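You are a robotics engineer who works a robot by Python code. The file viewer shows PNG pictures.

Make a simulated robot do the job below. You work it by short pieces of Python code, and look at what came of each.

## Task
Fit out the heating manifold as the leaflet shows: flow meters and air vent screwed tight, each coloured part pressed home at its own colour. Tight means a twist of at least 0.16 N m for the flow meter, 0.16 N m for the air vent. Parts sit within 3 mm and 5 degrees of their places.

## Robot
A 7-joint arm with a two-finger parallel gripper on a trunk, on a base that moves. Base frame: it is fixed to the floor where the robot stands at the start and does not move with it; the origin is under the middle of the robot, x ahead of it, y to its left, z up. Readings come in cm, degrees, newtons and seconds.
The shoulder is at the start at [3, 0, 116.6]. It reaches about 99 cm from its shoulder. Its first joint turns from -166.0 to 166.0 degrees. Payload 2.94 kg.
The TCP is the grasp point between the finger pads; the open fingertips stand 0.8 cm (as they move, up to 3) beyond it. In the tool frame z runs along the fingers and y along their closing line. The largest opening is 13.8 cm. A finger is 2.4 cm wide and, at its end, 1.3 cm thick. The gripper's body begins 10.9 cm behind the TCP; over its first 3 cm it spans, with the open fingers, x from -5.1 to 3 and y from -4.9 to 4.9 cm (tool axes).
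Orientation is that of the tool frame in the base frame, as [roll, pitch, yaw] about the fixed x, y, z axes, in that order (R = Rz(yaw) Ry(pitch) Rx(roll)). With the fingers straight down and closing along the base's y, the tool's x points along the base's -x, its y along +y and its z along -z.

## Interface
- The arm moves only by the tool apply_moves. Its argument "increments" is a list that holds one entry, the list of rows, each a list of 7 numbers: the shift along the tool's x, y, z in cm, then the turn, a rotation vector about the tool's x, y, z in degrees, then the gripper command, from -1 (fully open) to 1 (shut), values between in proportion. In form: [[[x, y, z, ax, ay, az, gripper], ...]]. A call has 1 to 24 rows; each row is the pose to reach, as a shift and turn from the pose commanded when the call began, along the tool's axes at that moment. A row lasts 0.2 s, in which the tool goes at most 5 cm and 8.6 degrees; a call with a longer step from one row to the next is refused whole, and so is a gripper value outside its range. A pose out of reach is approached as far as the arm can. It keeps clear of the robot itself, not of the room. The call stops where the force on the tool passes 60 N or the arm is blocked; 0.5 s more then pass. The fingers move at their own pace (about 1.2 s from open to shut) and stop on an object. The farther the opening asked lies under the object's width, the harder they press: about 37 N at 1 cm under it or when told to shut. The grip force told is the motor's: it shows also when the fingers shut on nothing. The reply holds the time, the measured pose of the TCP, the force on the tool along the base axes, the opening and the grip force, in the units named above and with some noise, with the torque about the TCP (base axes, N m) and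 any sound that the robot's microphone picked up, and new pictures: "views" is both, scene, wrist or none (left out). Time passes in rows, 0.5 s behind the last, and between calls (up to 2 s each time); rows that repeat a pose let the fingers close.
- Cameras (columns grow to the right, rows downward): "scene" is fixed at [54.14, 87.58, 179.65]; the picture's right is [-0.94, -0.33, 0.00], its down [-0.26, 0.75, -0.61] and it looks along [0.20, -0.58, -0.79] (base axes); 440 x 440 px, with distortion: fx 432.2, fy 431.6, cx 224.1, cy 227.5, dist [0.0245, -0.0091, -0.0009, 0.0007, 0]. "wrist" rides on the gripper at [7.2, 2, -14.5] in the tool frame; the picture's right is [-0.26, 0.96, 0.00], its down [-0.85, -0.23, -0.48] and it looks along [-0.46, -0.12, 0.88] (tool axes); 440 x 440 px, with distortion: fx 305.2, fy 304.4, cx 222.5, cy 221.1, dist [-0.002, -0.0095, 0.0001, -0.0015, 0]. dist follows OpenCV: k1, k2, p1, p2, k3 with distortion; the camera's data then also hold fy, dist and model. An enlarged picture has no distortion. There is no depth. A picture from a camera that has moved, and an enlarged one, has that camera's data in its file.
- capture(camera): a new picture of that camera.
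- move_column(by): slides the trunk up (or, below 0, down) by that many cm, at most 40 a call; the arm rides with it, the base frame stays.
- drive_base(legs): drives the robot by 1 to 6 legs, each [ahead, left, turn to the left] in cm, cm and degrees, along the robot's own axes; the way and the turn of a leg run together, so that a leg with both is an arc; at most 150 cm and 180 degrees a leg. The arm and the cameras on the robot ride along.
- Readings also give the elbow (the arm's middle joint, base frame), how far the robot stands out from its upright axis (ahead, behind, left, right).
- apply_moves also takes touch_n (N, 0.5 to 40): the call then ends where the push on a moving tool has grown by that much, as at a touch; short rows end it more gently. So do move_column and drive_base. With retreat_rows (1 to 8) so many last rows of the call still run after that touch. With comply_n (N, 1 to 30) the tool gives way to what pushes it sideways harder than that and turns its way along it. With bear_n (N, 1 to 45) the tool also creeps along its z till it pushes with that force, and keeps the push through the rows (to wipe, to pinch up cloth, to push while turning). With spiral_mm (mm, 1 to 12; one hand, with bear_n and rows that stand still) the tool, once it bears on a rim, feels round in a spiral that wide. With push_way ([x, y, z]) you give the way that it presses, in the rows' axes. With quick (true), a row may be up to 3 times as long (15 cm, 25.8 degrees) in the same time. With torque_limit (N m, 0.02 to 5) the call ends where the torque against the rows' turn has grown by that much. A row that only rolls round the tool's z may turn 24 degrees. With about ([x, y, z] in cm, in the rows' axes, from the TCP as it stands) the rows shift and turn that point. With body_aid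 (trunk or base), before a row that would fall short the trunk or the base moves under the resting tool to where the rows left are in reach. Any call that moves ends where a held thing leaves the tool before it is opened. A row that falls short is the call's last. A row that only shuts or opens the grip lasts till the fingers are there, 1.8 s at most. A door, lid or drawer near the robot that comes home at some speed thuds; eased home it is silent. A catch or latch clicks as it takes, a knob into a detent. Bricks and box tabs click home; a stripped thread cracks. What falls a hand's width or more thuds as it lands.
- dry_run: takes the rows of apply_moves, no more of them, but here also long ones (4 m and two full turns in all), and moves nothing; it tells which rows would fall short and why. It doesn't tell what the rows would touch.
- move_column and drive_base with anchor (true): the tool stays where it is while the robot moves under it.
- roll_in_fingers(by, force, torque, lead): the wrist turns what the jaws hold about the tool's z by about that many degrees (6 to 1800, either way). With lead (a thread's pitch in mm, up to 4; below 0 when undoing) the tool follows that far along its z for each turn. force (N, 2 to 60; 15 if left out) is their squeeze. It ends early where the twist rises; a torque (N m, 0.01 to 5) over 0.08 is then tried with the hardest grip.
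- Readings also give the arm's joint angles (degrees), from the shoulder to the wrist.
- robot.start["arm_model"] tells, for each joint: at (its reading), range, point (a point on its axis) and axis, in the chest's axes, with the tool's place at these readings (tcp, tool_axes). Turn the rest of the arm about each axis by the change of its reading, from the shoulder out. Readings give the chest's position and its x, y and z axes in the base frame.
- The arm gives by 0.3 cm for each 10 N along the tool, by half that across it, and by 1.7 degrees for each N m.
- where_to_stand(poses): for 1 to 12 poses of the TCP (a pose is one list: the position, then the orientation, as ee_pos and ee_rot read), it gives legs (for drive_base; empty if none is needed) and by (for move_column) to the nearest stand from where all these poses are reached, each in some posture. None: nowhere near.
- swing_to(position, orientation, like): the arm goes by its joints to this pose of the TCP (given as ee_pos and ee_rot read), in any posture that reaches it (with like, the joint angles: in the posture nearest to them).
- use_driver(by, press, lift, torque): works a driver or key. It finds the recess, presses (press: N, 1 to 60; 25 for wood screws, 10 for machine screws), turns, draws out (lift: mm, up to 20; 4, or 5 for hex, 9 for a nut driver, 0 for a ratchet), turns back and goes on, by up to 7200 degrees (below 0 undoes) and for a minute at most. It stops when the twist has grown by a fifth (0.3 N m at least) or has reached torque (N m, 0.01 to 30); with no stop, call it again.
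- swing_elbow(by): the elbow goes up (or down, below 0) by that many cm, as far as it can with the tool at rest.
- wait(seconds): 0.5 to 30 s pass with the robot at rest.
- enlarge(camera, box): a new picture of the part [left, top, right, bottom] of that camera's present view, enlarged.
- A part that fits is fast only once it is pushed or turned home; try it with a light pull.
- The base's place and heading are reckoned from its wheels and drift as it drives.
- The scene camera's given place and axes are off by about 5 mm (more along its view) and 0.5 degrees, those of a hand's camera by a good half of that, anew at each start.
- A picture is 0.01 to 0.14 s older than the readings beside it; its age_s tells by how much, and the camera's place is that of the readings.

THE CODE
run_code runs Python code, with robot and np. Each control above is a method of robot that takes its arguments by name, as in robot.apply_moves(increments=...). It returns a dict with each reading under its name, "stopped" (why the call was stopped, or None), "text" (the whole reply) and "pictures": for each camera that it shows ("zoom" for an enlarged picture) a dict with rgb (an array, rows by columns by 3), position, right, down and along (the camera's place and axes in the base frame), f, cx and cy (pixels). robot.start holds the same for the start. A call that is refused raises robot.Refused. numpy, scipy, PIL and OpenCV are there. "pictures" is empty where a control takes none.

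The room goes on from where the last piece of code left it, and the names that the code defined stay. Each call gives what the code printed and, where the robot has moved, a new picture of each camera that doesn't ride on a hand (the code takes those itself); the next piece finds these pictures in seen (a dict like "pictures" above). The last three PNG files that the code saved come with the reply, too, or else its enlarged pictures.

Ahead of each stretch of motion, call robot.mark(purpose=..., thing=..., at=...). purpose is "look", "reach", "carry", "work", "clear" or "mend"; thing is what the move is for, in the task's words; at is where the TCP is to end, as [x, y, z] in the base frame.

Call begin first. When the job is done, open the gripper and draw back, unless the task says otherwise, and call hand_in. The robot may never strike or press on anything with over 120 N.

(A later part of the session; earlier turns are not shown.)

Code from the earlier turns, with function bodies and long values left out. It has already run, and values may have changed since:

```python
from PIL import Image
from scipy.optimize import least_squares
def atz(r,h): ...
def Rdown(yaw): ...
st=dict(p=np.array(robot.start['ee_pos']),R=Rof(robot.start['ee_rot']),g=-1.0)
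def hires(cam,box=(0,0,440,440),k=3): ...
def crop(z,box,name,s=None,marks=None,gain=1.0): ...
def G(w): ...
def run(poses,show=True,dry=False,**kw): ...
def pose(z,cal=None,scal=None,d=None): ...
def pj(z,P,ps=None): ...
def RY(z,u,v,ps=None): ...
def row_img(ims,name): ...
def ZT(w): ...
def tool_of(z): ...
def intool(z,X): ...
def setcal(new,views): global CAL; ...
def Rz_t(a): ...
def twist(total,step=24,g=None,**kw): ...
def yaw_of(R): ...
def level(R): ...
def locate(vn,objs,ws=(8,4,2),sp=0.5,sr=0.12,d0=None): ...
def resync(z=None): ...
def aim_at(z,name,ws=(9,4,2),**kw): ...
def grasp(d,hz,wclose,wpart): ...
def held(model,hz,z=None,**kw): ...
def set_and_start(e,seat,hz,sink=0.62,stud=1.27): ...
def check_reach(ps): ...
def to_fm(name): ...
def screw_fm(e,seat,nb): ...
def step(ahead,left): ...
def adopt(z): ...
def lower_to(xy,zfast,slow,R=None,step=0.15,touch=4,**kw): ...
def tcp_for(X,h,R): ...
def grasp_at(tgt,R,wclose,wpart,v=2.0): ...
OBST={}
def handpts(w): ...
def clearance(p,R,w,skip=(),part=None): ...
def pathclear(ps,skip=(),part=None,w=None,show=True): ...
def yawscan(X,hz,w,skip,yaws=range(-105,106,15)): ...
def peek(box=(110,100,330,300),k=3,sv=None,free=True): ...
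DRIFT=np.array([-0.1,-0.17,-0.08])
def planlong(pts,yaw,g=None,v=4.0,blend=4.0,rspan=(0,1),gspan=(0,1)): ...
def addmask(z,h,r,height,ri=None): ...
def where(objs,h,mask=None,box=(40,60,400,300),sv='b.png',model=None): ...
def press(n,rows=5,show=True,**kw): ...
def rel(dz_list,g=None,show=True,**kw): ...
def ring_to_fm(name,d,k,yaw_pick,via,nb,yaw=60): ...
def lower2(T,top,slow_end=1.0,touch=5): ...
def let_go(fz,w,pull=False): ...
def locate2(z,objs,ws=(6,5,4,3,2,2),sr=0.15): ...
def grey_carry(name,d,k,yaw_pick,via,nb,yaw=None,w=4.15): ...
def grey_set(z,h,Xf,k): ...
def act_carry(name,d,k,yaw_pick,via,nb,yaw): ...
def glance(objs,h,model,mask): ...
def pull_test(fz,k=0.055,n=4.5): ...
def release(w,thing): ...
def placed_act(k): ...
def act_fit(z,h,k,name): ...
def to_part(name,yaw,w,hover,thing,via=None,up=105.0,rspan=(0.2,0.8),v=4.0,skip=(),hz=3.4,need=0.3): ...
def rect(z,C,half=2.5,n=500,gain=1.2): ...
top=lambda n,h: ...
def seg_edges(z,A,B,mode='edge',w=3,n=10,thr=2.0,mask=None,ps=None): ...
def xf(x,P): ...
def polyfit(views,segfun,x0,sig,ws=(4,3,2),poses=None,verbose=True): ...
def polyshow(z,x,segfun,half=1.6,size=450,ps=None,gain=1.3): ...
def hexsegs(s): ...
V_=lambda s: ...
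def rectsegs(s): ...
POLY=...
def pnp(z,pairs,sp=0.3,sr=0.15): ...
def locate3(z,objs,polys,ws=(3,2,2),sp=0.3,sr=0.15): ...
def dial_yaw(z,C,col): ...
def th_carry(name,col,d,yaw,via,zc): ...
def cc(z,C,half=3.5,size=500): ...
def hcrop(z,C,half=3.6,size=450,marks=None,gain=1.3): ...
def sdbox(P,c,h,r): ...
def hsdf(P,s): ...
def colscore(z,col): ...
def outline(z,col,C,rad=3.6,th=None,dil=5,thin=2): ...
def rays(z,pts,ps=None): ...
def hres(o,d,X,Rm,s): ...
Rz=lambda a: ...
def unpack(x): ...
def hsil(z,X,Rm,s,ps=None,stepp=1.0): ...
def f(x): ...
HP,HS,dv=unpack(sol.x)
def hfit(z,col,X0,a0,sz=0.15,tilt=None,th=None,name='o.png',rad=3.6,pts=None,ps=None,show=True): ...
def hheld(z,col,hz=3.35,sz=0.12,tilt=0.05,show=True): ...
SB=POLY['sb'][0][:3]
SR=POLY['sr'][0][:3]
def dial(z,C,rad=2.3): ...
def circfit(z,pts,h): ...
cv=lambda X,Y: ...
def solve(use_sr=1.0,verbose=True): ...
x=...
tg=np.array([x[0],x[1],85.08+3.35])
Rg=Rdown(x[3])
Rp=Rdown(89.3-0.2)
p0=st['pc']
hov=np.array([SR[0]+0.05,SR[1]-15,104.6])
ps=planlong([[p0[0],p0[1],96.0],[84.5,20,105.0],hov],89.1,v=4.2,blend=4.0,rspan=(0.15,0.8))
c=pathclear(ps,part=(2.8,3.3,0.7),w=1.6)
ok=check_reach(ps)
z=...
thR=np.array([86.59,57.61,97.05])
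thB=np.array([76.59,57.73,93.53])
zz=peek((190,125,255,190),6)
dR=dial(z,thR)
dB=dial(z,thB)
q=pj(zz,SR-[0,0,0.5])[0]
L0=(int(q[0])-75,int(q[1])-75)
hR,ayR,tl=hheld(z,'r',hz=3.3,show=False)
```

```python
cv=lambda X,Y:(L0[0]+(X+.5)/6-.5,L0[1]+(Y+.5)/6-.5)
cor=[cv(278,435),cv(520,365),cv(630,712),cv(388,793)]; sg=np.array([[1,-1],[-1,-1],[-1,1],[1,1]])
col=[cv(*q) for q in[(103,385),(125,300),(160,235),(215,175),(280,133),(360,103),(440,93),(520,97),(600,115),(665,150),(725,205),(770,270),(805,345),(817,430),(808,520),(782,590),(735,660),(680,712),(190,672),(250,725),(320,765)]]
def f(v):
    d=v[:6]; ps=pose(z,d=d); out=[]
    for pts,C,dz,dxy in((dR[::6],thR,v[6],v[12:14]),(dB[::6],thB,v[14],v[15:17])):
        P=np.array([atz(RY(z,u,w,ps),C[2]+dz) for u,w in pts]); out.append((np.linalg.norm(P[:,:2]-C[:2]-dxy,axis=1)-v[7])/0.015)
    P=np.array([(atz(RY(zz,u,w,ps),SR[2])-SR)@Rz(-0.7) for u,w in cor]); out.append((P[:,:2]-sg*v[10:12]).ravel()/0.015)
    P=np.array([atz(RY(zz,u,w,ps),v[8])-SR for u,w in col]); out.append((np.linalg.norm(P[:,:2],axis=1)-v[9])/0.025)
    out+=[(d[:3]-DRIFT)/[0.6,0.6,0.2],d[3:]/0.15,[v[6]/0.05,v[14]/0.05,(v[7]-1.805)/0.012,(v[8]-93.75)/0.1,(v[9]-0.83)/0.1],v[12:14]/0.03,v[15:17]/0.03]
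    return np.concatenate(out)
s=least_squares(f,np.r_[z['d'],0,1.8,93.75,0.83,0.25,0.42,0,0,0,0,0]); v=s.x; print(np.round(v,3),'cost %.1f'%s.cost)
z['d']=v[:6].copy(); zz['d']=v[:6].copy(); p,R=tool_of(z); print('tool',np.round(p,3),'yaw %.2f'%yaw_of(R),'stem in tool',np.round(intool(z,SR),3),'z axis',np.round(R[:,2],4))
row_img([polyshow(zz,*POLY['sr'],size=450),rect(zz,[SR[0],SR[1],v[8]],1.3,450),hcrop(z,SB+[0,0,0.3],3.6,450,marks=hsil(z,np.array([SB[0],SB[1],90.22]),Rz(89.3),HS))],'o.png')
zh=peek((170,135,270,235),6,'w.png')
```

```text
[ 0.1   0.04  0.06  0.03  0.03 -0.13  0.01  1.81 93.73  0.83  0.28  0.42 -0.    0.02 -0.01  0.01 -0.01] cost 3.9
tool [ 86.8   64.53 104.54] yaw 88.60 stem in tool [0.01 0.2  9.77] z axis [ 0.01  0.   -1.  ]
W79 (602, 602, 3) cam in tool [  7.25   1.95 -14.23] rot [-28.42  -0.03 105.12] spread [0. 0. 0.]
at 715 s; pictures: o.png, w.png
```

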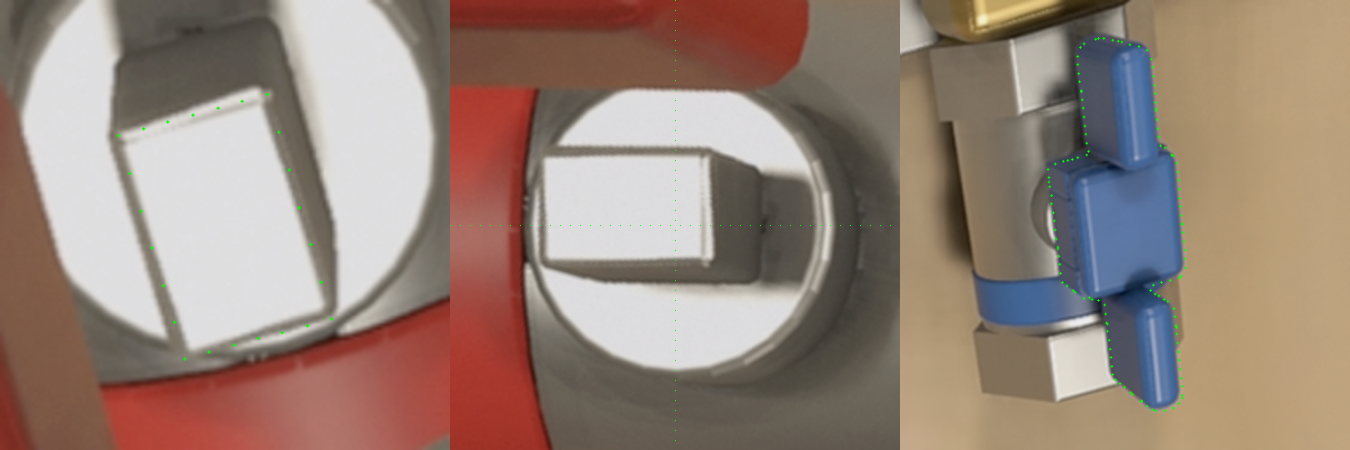

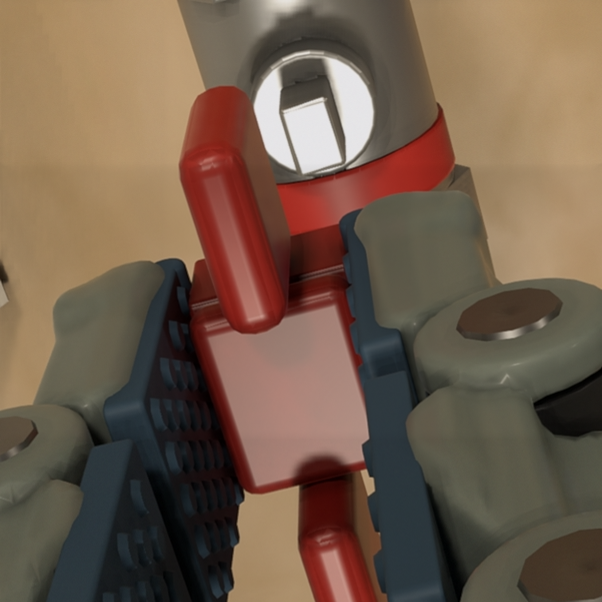

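```python
adopt(z); hR=np.array([-0.015,0.02,3.28]); Rp=Rdown(89.2); T=tcp_for(SR,hR,Rp); print(T,st['pc'])
r=lower_to(T,T[2]+0.3,1.55,Rp,step=0.12,touch=4); st['pc'][2]+=DRIFT[2]
print('handle bottom z',st['pc'][2]-hR[2],'vs stem top',SR[2])
zz=peek((170,135,270,235),6,'w.png',free=False)
```

```text
[86.68 64.51 98.05] [ 86.8   64.53 104.54]
t 720.2 pos [86.61, 64.5, 97.05] rot [-179.8, 0.0, -90.9] F [-0.8, -0.6, -0.8] T [0.07, 0.01, -0.01] w 1.6 gf 37.0 | stop: stopped in row 24: the force on the tool changed by as much as was asked; the commanded pose now lies on the row's line, as far along as the tool got {"joints allow a turn about the tool's z of": [240.0, -130.0], 'heard': 'snap', 'stopped in row 24': "the force on the tool changed by as much as was asked; the commanded pose now lies on the row's line, as far along as the tool got"}
   cam-based pose [86.72 64.39 97.09] tilt/yaw [-0.22 -0.14 89.12] ('meas-cmd', array([ 0.04, -0.12,  0.29]), array([ 0.14, -0.22, -0.08]))
handle bottom z 93.7079770072311 vs stem top 94.77
W80 (602, 602, 3) cam in tool [  7.34   1.85 -14.52] rot [-28.53   0.02 105.23] spread [0. 0. 0.]
at 720 s; pictures: scene, w.png
```

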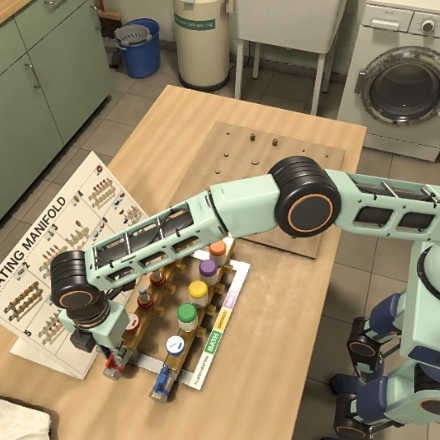

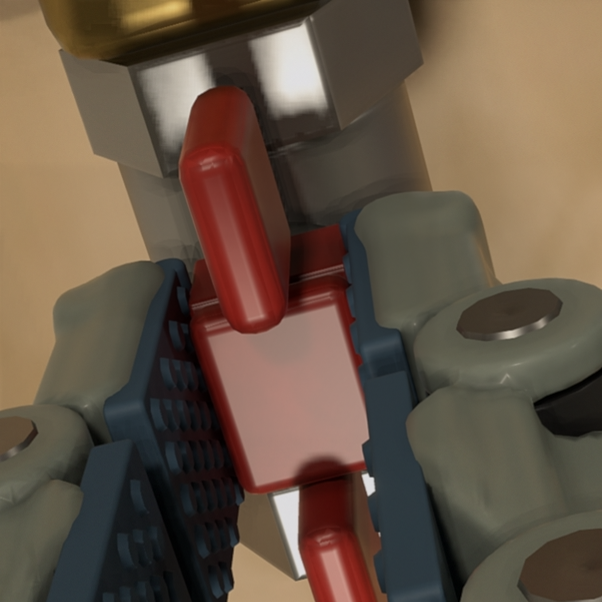

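```python
robot.mark(purpose='work',thing='red handle',at=[T[0],T[1],97.0])
r=press(16,rows=6); fz=r['ft_force'][2]; print('fz',fz,'z',st['pc'][2])
r,rise=pull_test(fz,k=0.056,n=5)
```

```text
t 721.5 pos [86.61, 64.5, 97.05] rot [-179.8, 0.1, -90.9] F [-2.1, -1.7, 16.0] T [-0.05, 0.06, 0.03] w 1.6 gf 36.6 | stop: None {'mean force': [-2.36, -1.54, 12.72], "joints allow a turn about the tool's z of": [240.0, -130.0]}
   cam-based pose [86.73 64.4  97.09] tilt/yaw [-0.2  -0.23 89.09] ('meas-cmd', array([ 0.05, -0.12,  0.1 ]), array([ 0.23, -0.2 , -0.11]))
fz 16.0 z 96.9879108942741
t 722.6 pos [86.62, 64.5, 97.05] rot [180.0, 0.0, -90.9] F [-1.8, -0.8, -5.0] T [0.08, -0.13, -0.02] w 1.6 gf 37.0 | stop: None {'mean force': [-1.65, -1.18, -4.3], "joints allow a turn about the tool's z of": [240.0, -130.0]}
   cam-based pose [86.64 64.5  97.14] tilt/yaw [ 0.01 -0.03 89.11] ('meas-cmd', array([-0.04, -0.02,  0.16]), array([ 0.03,  0.01, -0.09]))
pull [-1.65, -1.18, -4.3] rise 0.03
at 723 s; pictures: scene
```

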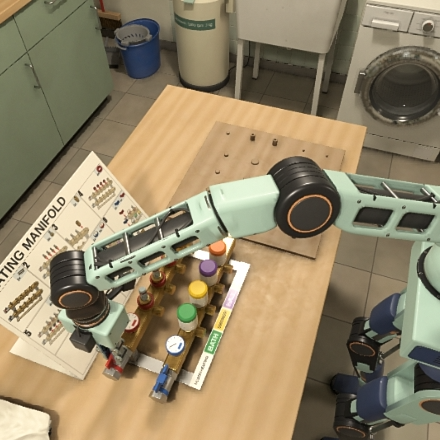

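```python
r=release(4.0,'red handle')
OBST['hR']=(SR[0],SR[1],1.0,93,95.5)
for k,dd in enumerate((-2.45,-1.9,-1.3,1.3,1.9,2.45)): OBST['hRw%d'%k]=(SR[0],SR[1]+dd,0.33,93,96.4)
z=peek((20,20,440,320),3,'w.png',free=False)
p0=st['pc']; end=np.array([62,44,110.0])
ps=planlong([[p0[0],p0[1],104.5],[78,59,108],end],15,g=G(8.0),v=4.0,blend=3.5,rspan=(0.25,1),gspan=(0.45,0.9))
for p,R,g in ps: print(np.round(p,1),round(yaw_of(R)),end=' | ')
c=pathclear(ps,skip=['hR']); ok=check_reach(ps); print(ok)
if ok and c>0.8:
    robot.mark(purpose='clear',thing='red handle',at=list(end)); r=run(ps)
    zs=hires('scene',(70,185,270,420),5); Image.fromarray(zs['rgb']).save('sc.png')
    z2=peek((0,0,440,440),3,'w2.png')
```

```text
t 724.2 pos [86.63, 64.51, 97.07] rot [180.0, 0.0, -90.9] F [-0.1, 0.2, 0.5] T [-0.04, 0.01, 0.0] w 4.03 gf 0.0 | stop: None {'mean force': [-0.37, -0.1, -0.23], "joints allow a turn about the tool's z of": [240.0, -130.0]}
   cam-based pose [86.66 64.51 97.17] tilt/yaw [-0.01 -0.05 89.1 ] ('meas-cmd', array([-0.02, -0.  ,  0.18]), array([ 0.05, -0.01, -0.1 ]))
W81 (902, 1259, 3) cam in tool [  7.21   1.94 -14.59] rot [-28.43   0.   105.25] spread [0. 0. 0.]
[86.7 64.5 97.4] 89 | [86.7 64.5 98.6] 89 | [ 86.7  64.5 100.5] 89 | [ 86.3  64.3 103.1] 89 | [ 84.6  63.2 105.3] 88 | [ 82.2  61.7 106.3] 85 | [ 79.8  60.1 107.2] 79 | [ 77.5  58.4 107.9] 72 | [ 75.2  56.4 108.3] 64 | [ 73.   54.4 108.6] 57 | [ 70.9  52.3 108.9] 49 | [ 68.7  50.2 109.2] 42 | [ 66.5  48.2 109.4] 34 | [ 64.5  46.4 109.7] 27 | [ 63.1  45.  109.9] 20 | [ 62.3  44.3 110. ] 16 | [ 62.  44. 110.] 15 | rows 17 least clearance 0.97 to bar640 at row 0
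True
t 728.3 pos [61.99, 44.03, 110.19] rot [179.7, -0.3, -165.1] F [-0.7, 0.6, -0.2] T [-0.01, 0.0, 0.04] w 8.0 gf 0.1 | stop: None {"joints allow a turn about the tool's z of": [170.0, -180.0]}
   cam-based pose [ 62.    44.01 110.1 ] tilt/yaw [ 0.27  0.4  15.06] ('meas-cmd', array([-0.  ,  0.01,  0.1 ]), array([0.16, 0.46, 0.06]))
W82 (1324, 1320, 3) cam in tool [  7.18   1.92 -14.42] rot [-28.29  -0.06 105.09] spread [0. 0. 0.]
at 728 s; pictures: scene, w.png, sc.png, w2.png
```

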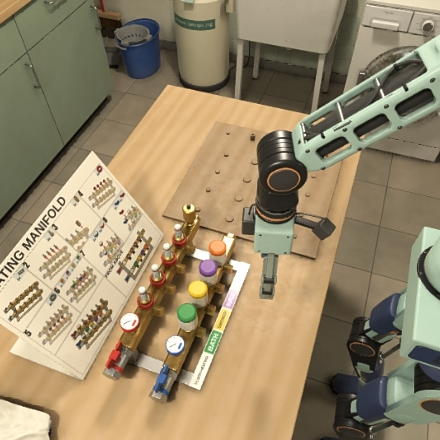

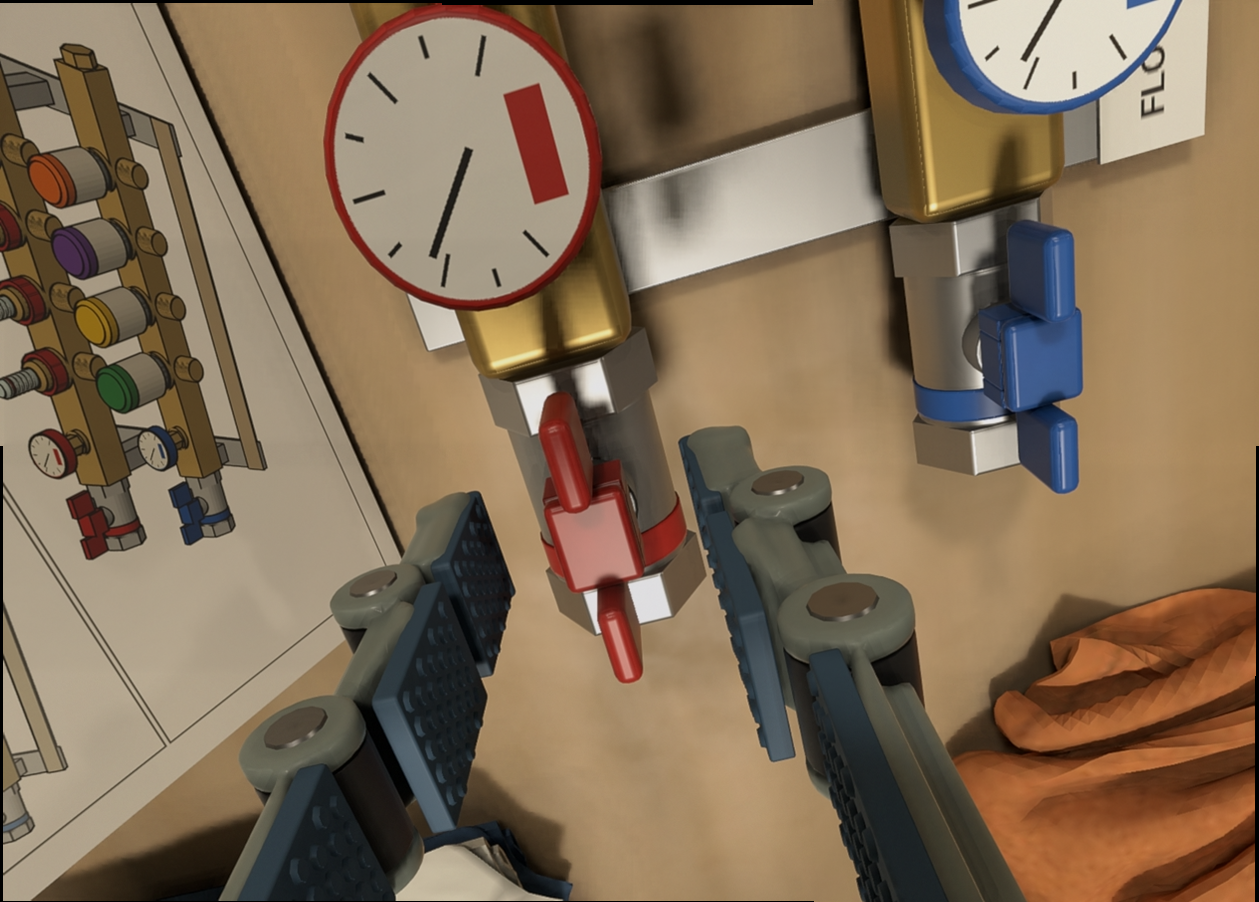

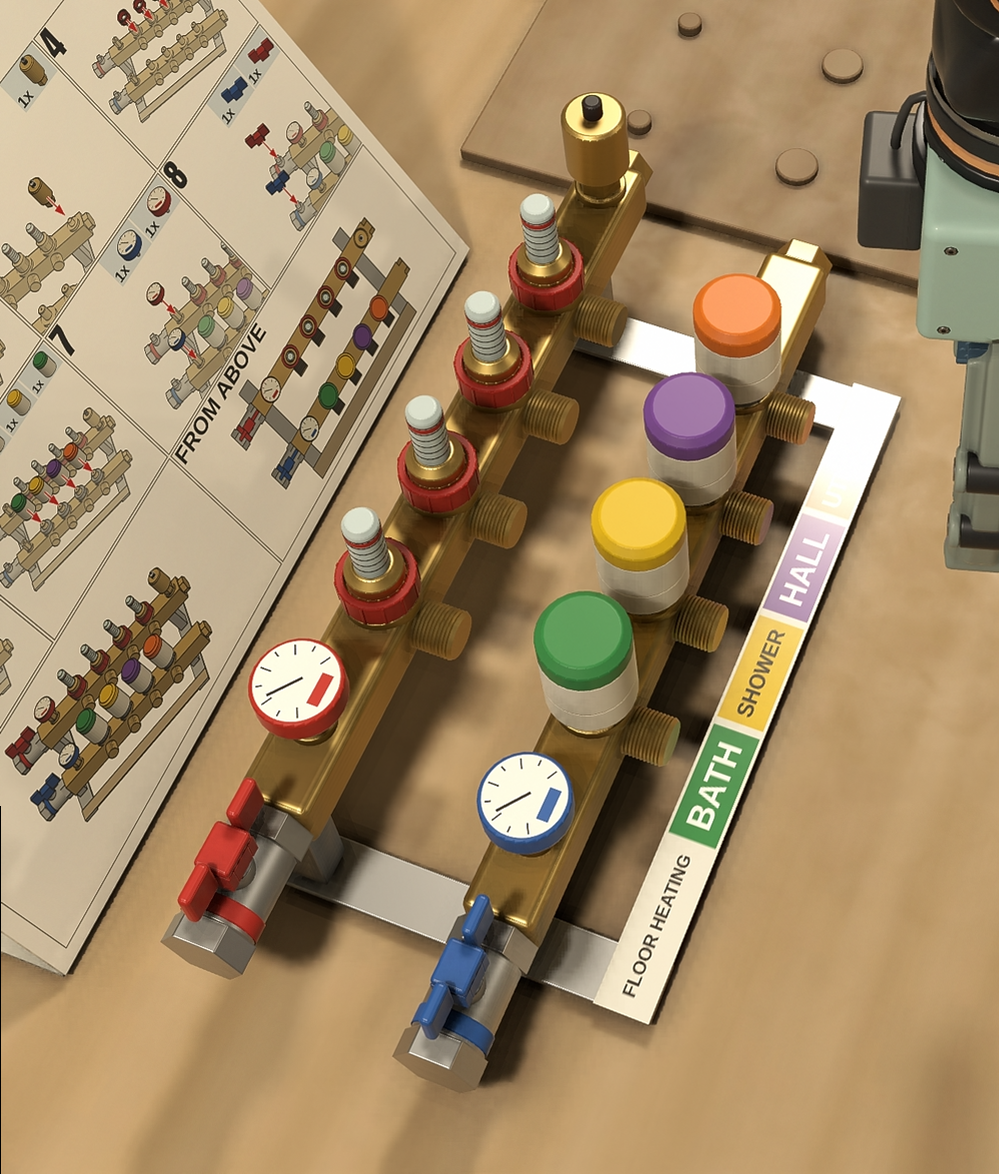

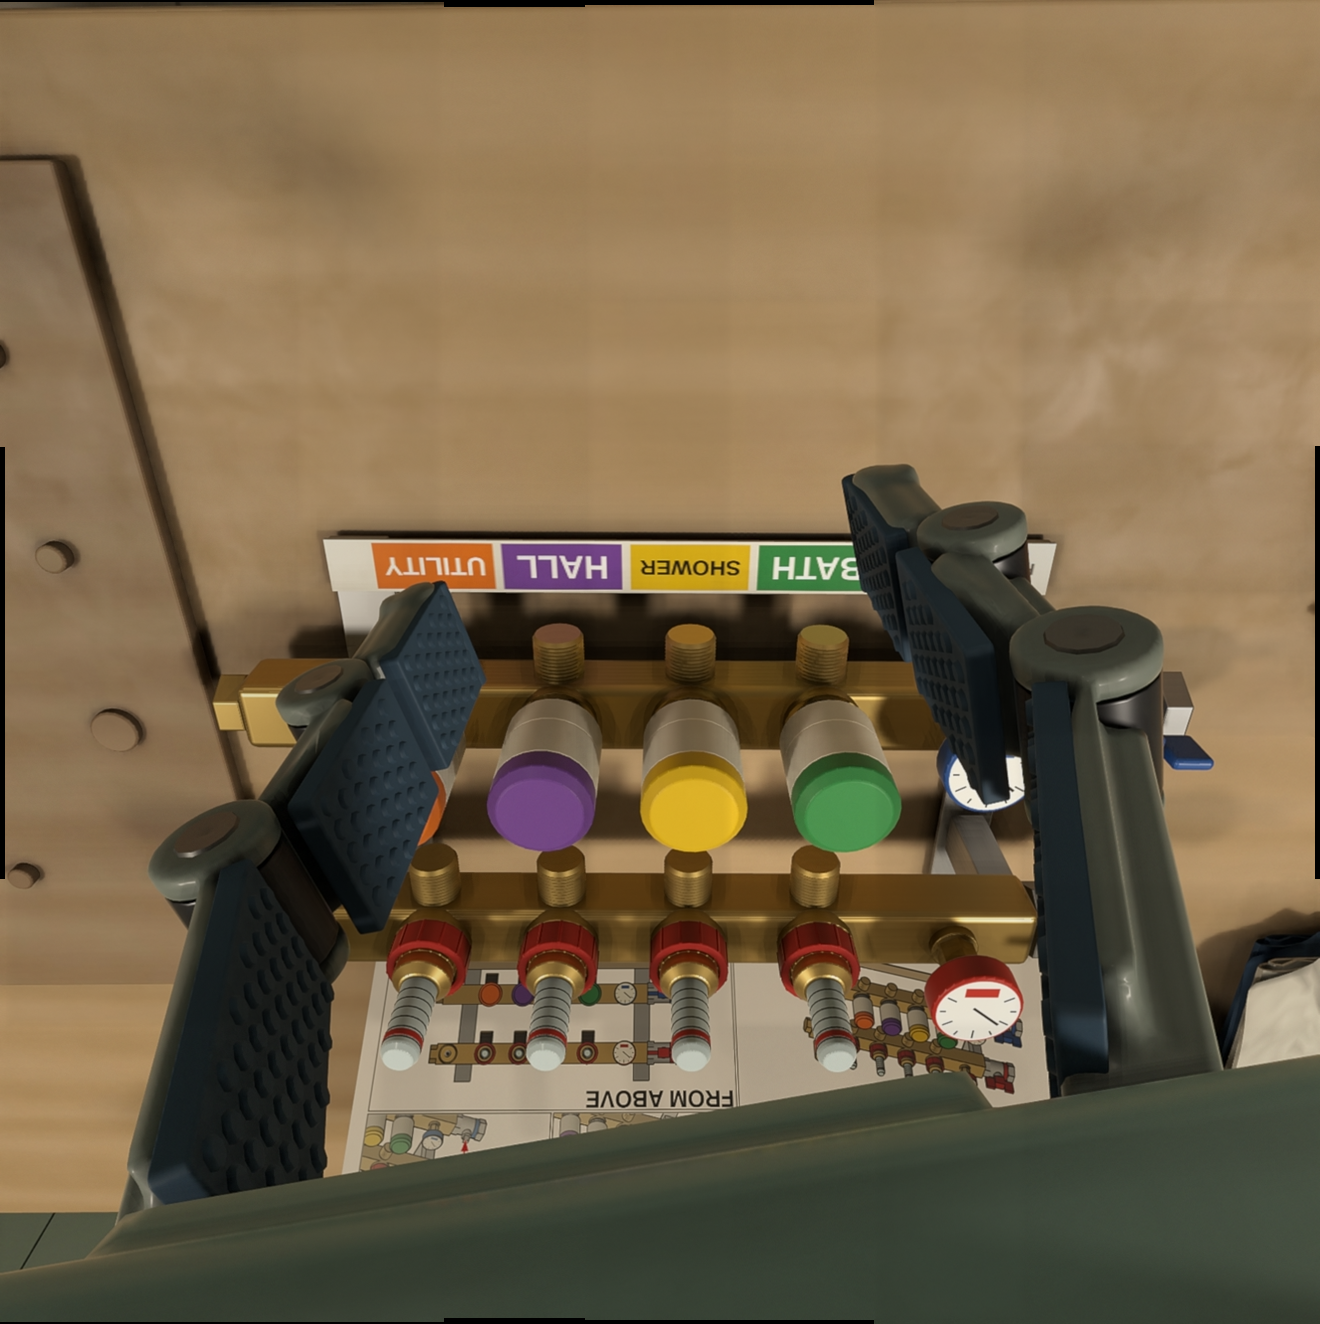

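```python
zz=peek((115,215,350,365),5); Image.fromarray(zz['rgb'][::-1,::-1]).save('w.png')
a=robot.start['pictures']['scene']['rgb']; b=robot.capture(camera='scene')['pictures']['scene']['rgb']
Image.fromarray(np.hstack([a,b])).resize((1540,770),Image.BICUBIC).save('o.png')
zs=hires('scene',(90,295,200,410),6); Image.fromarray(zs['rgb']).resize((zs['rgb'].shape[1]*3//2,zs['rgb'].shape[0]*3//2),Image.BICUBIC).save('sc.png')
```

```text
W83 (751, 1173, 3) cam in tool [  7.18   1.92 -14.42] rot [-28.29  -0.06 105.09] spread [0. 0. 0.]
at 728 s; pictures: w.png, o.png, sc.png
```

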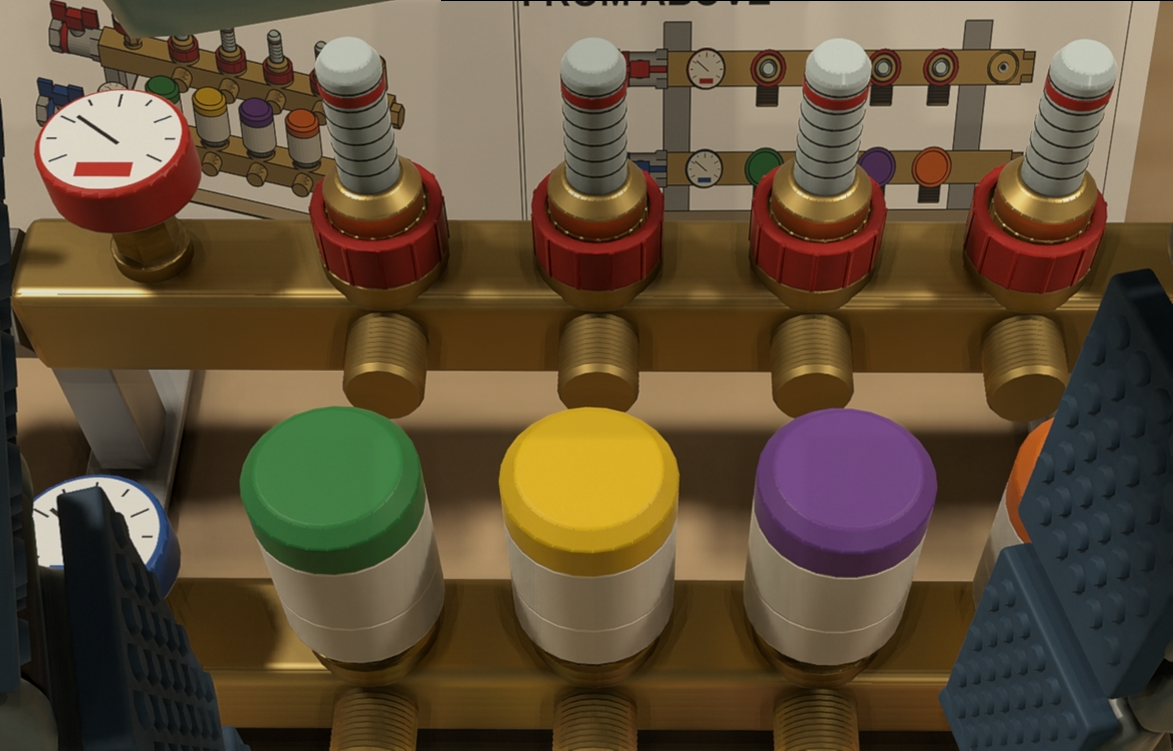

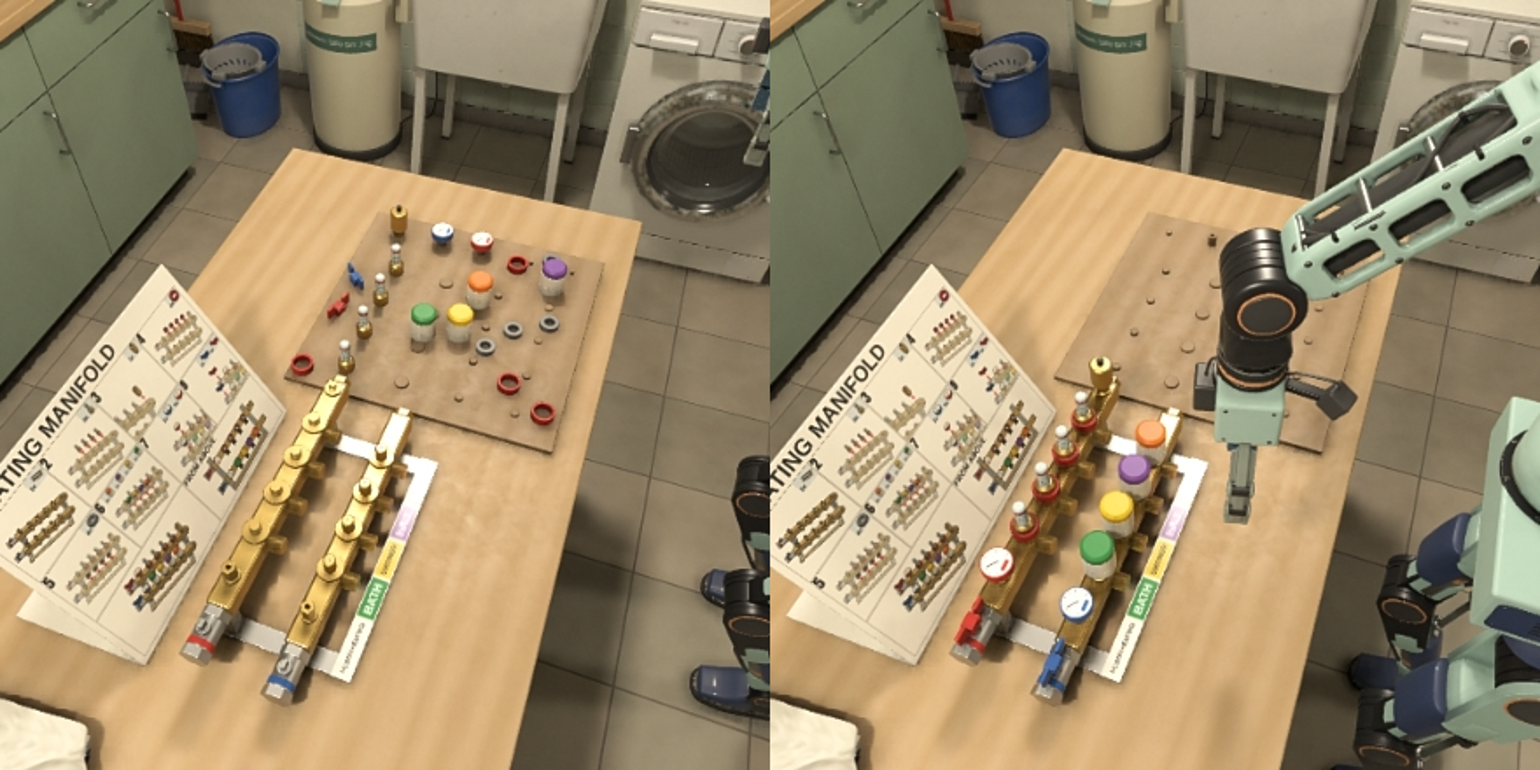

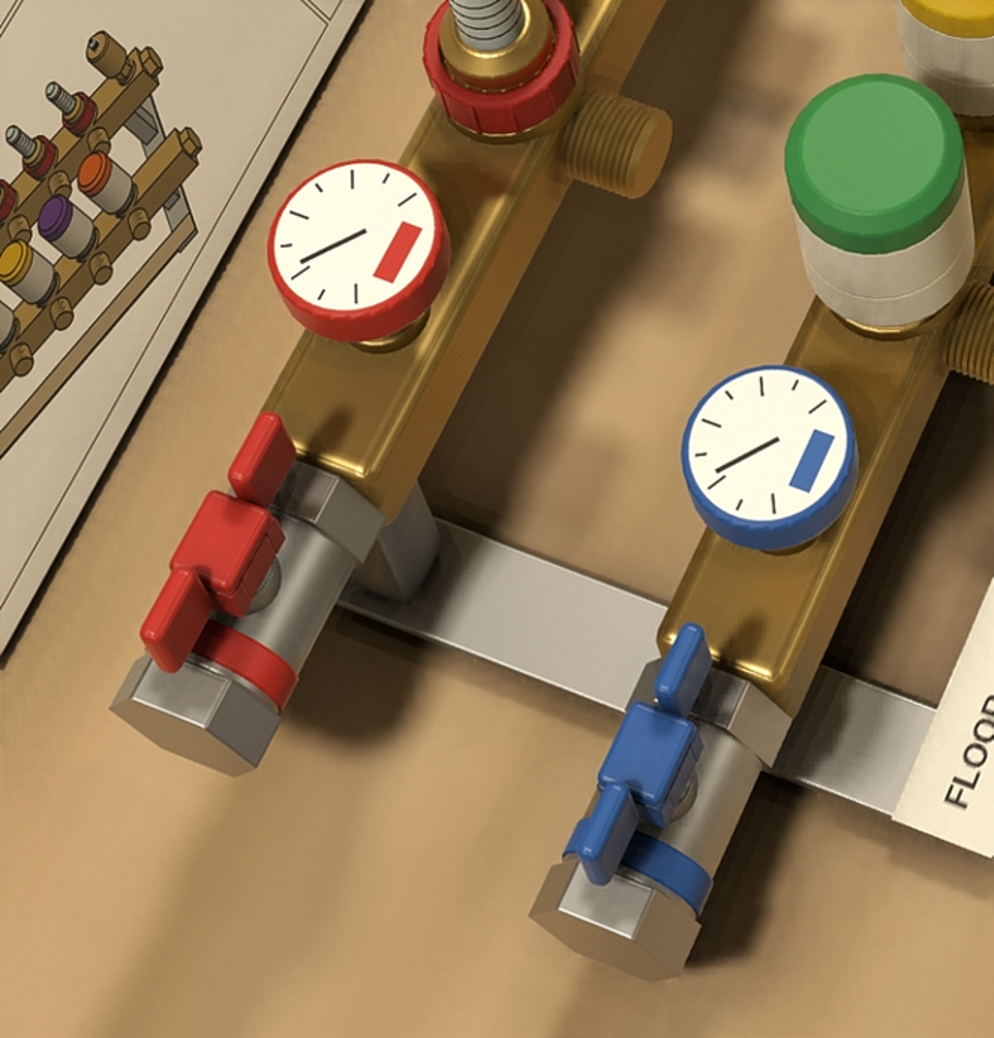

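Request:
hand_in()

```text
Handed in.
```

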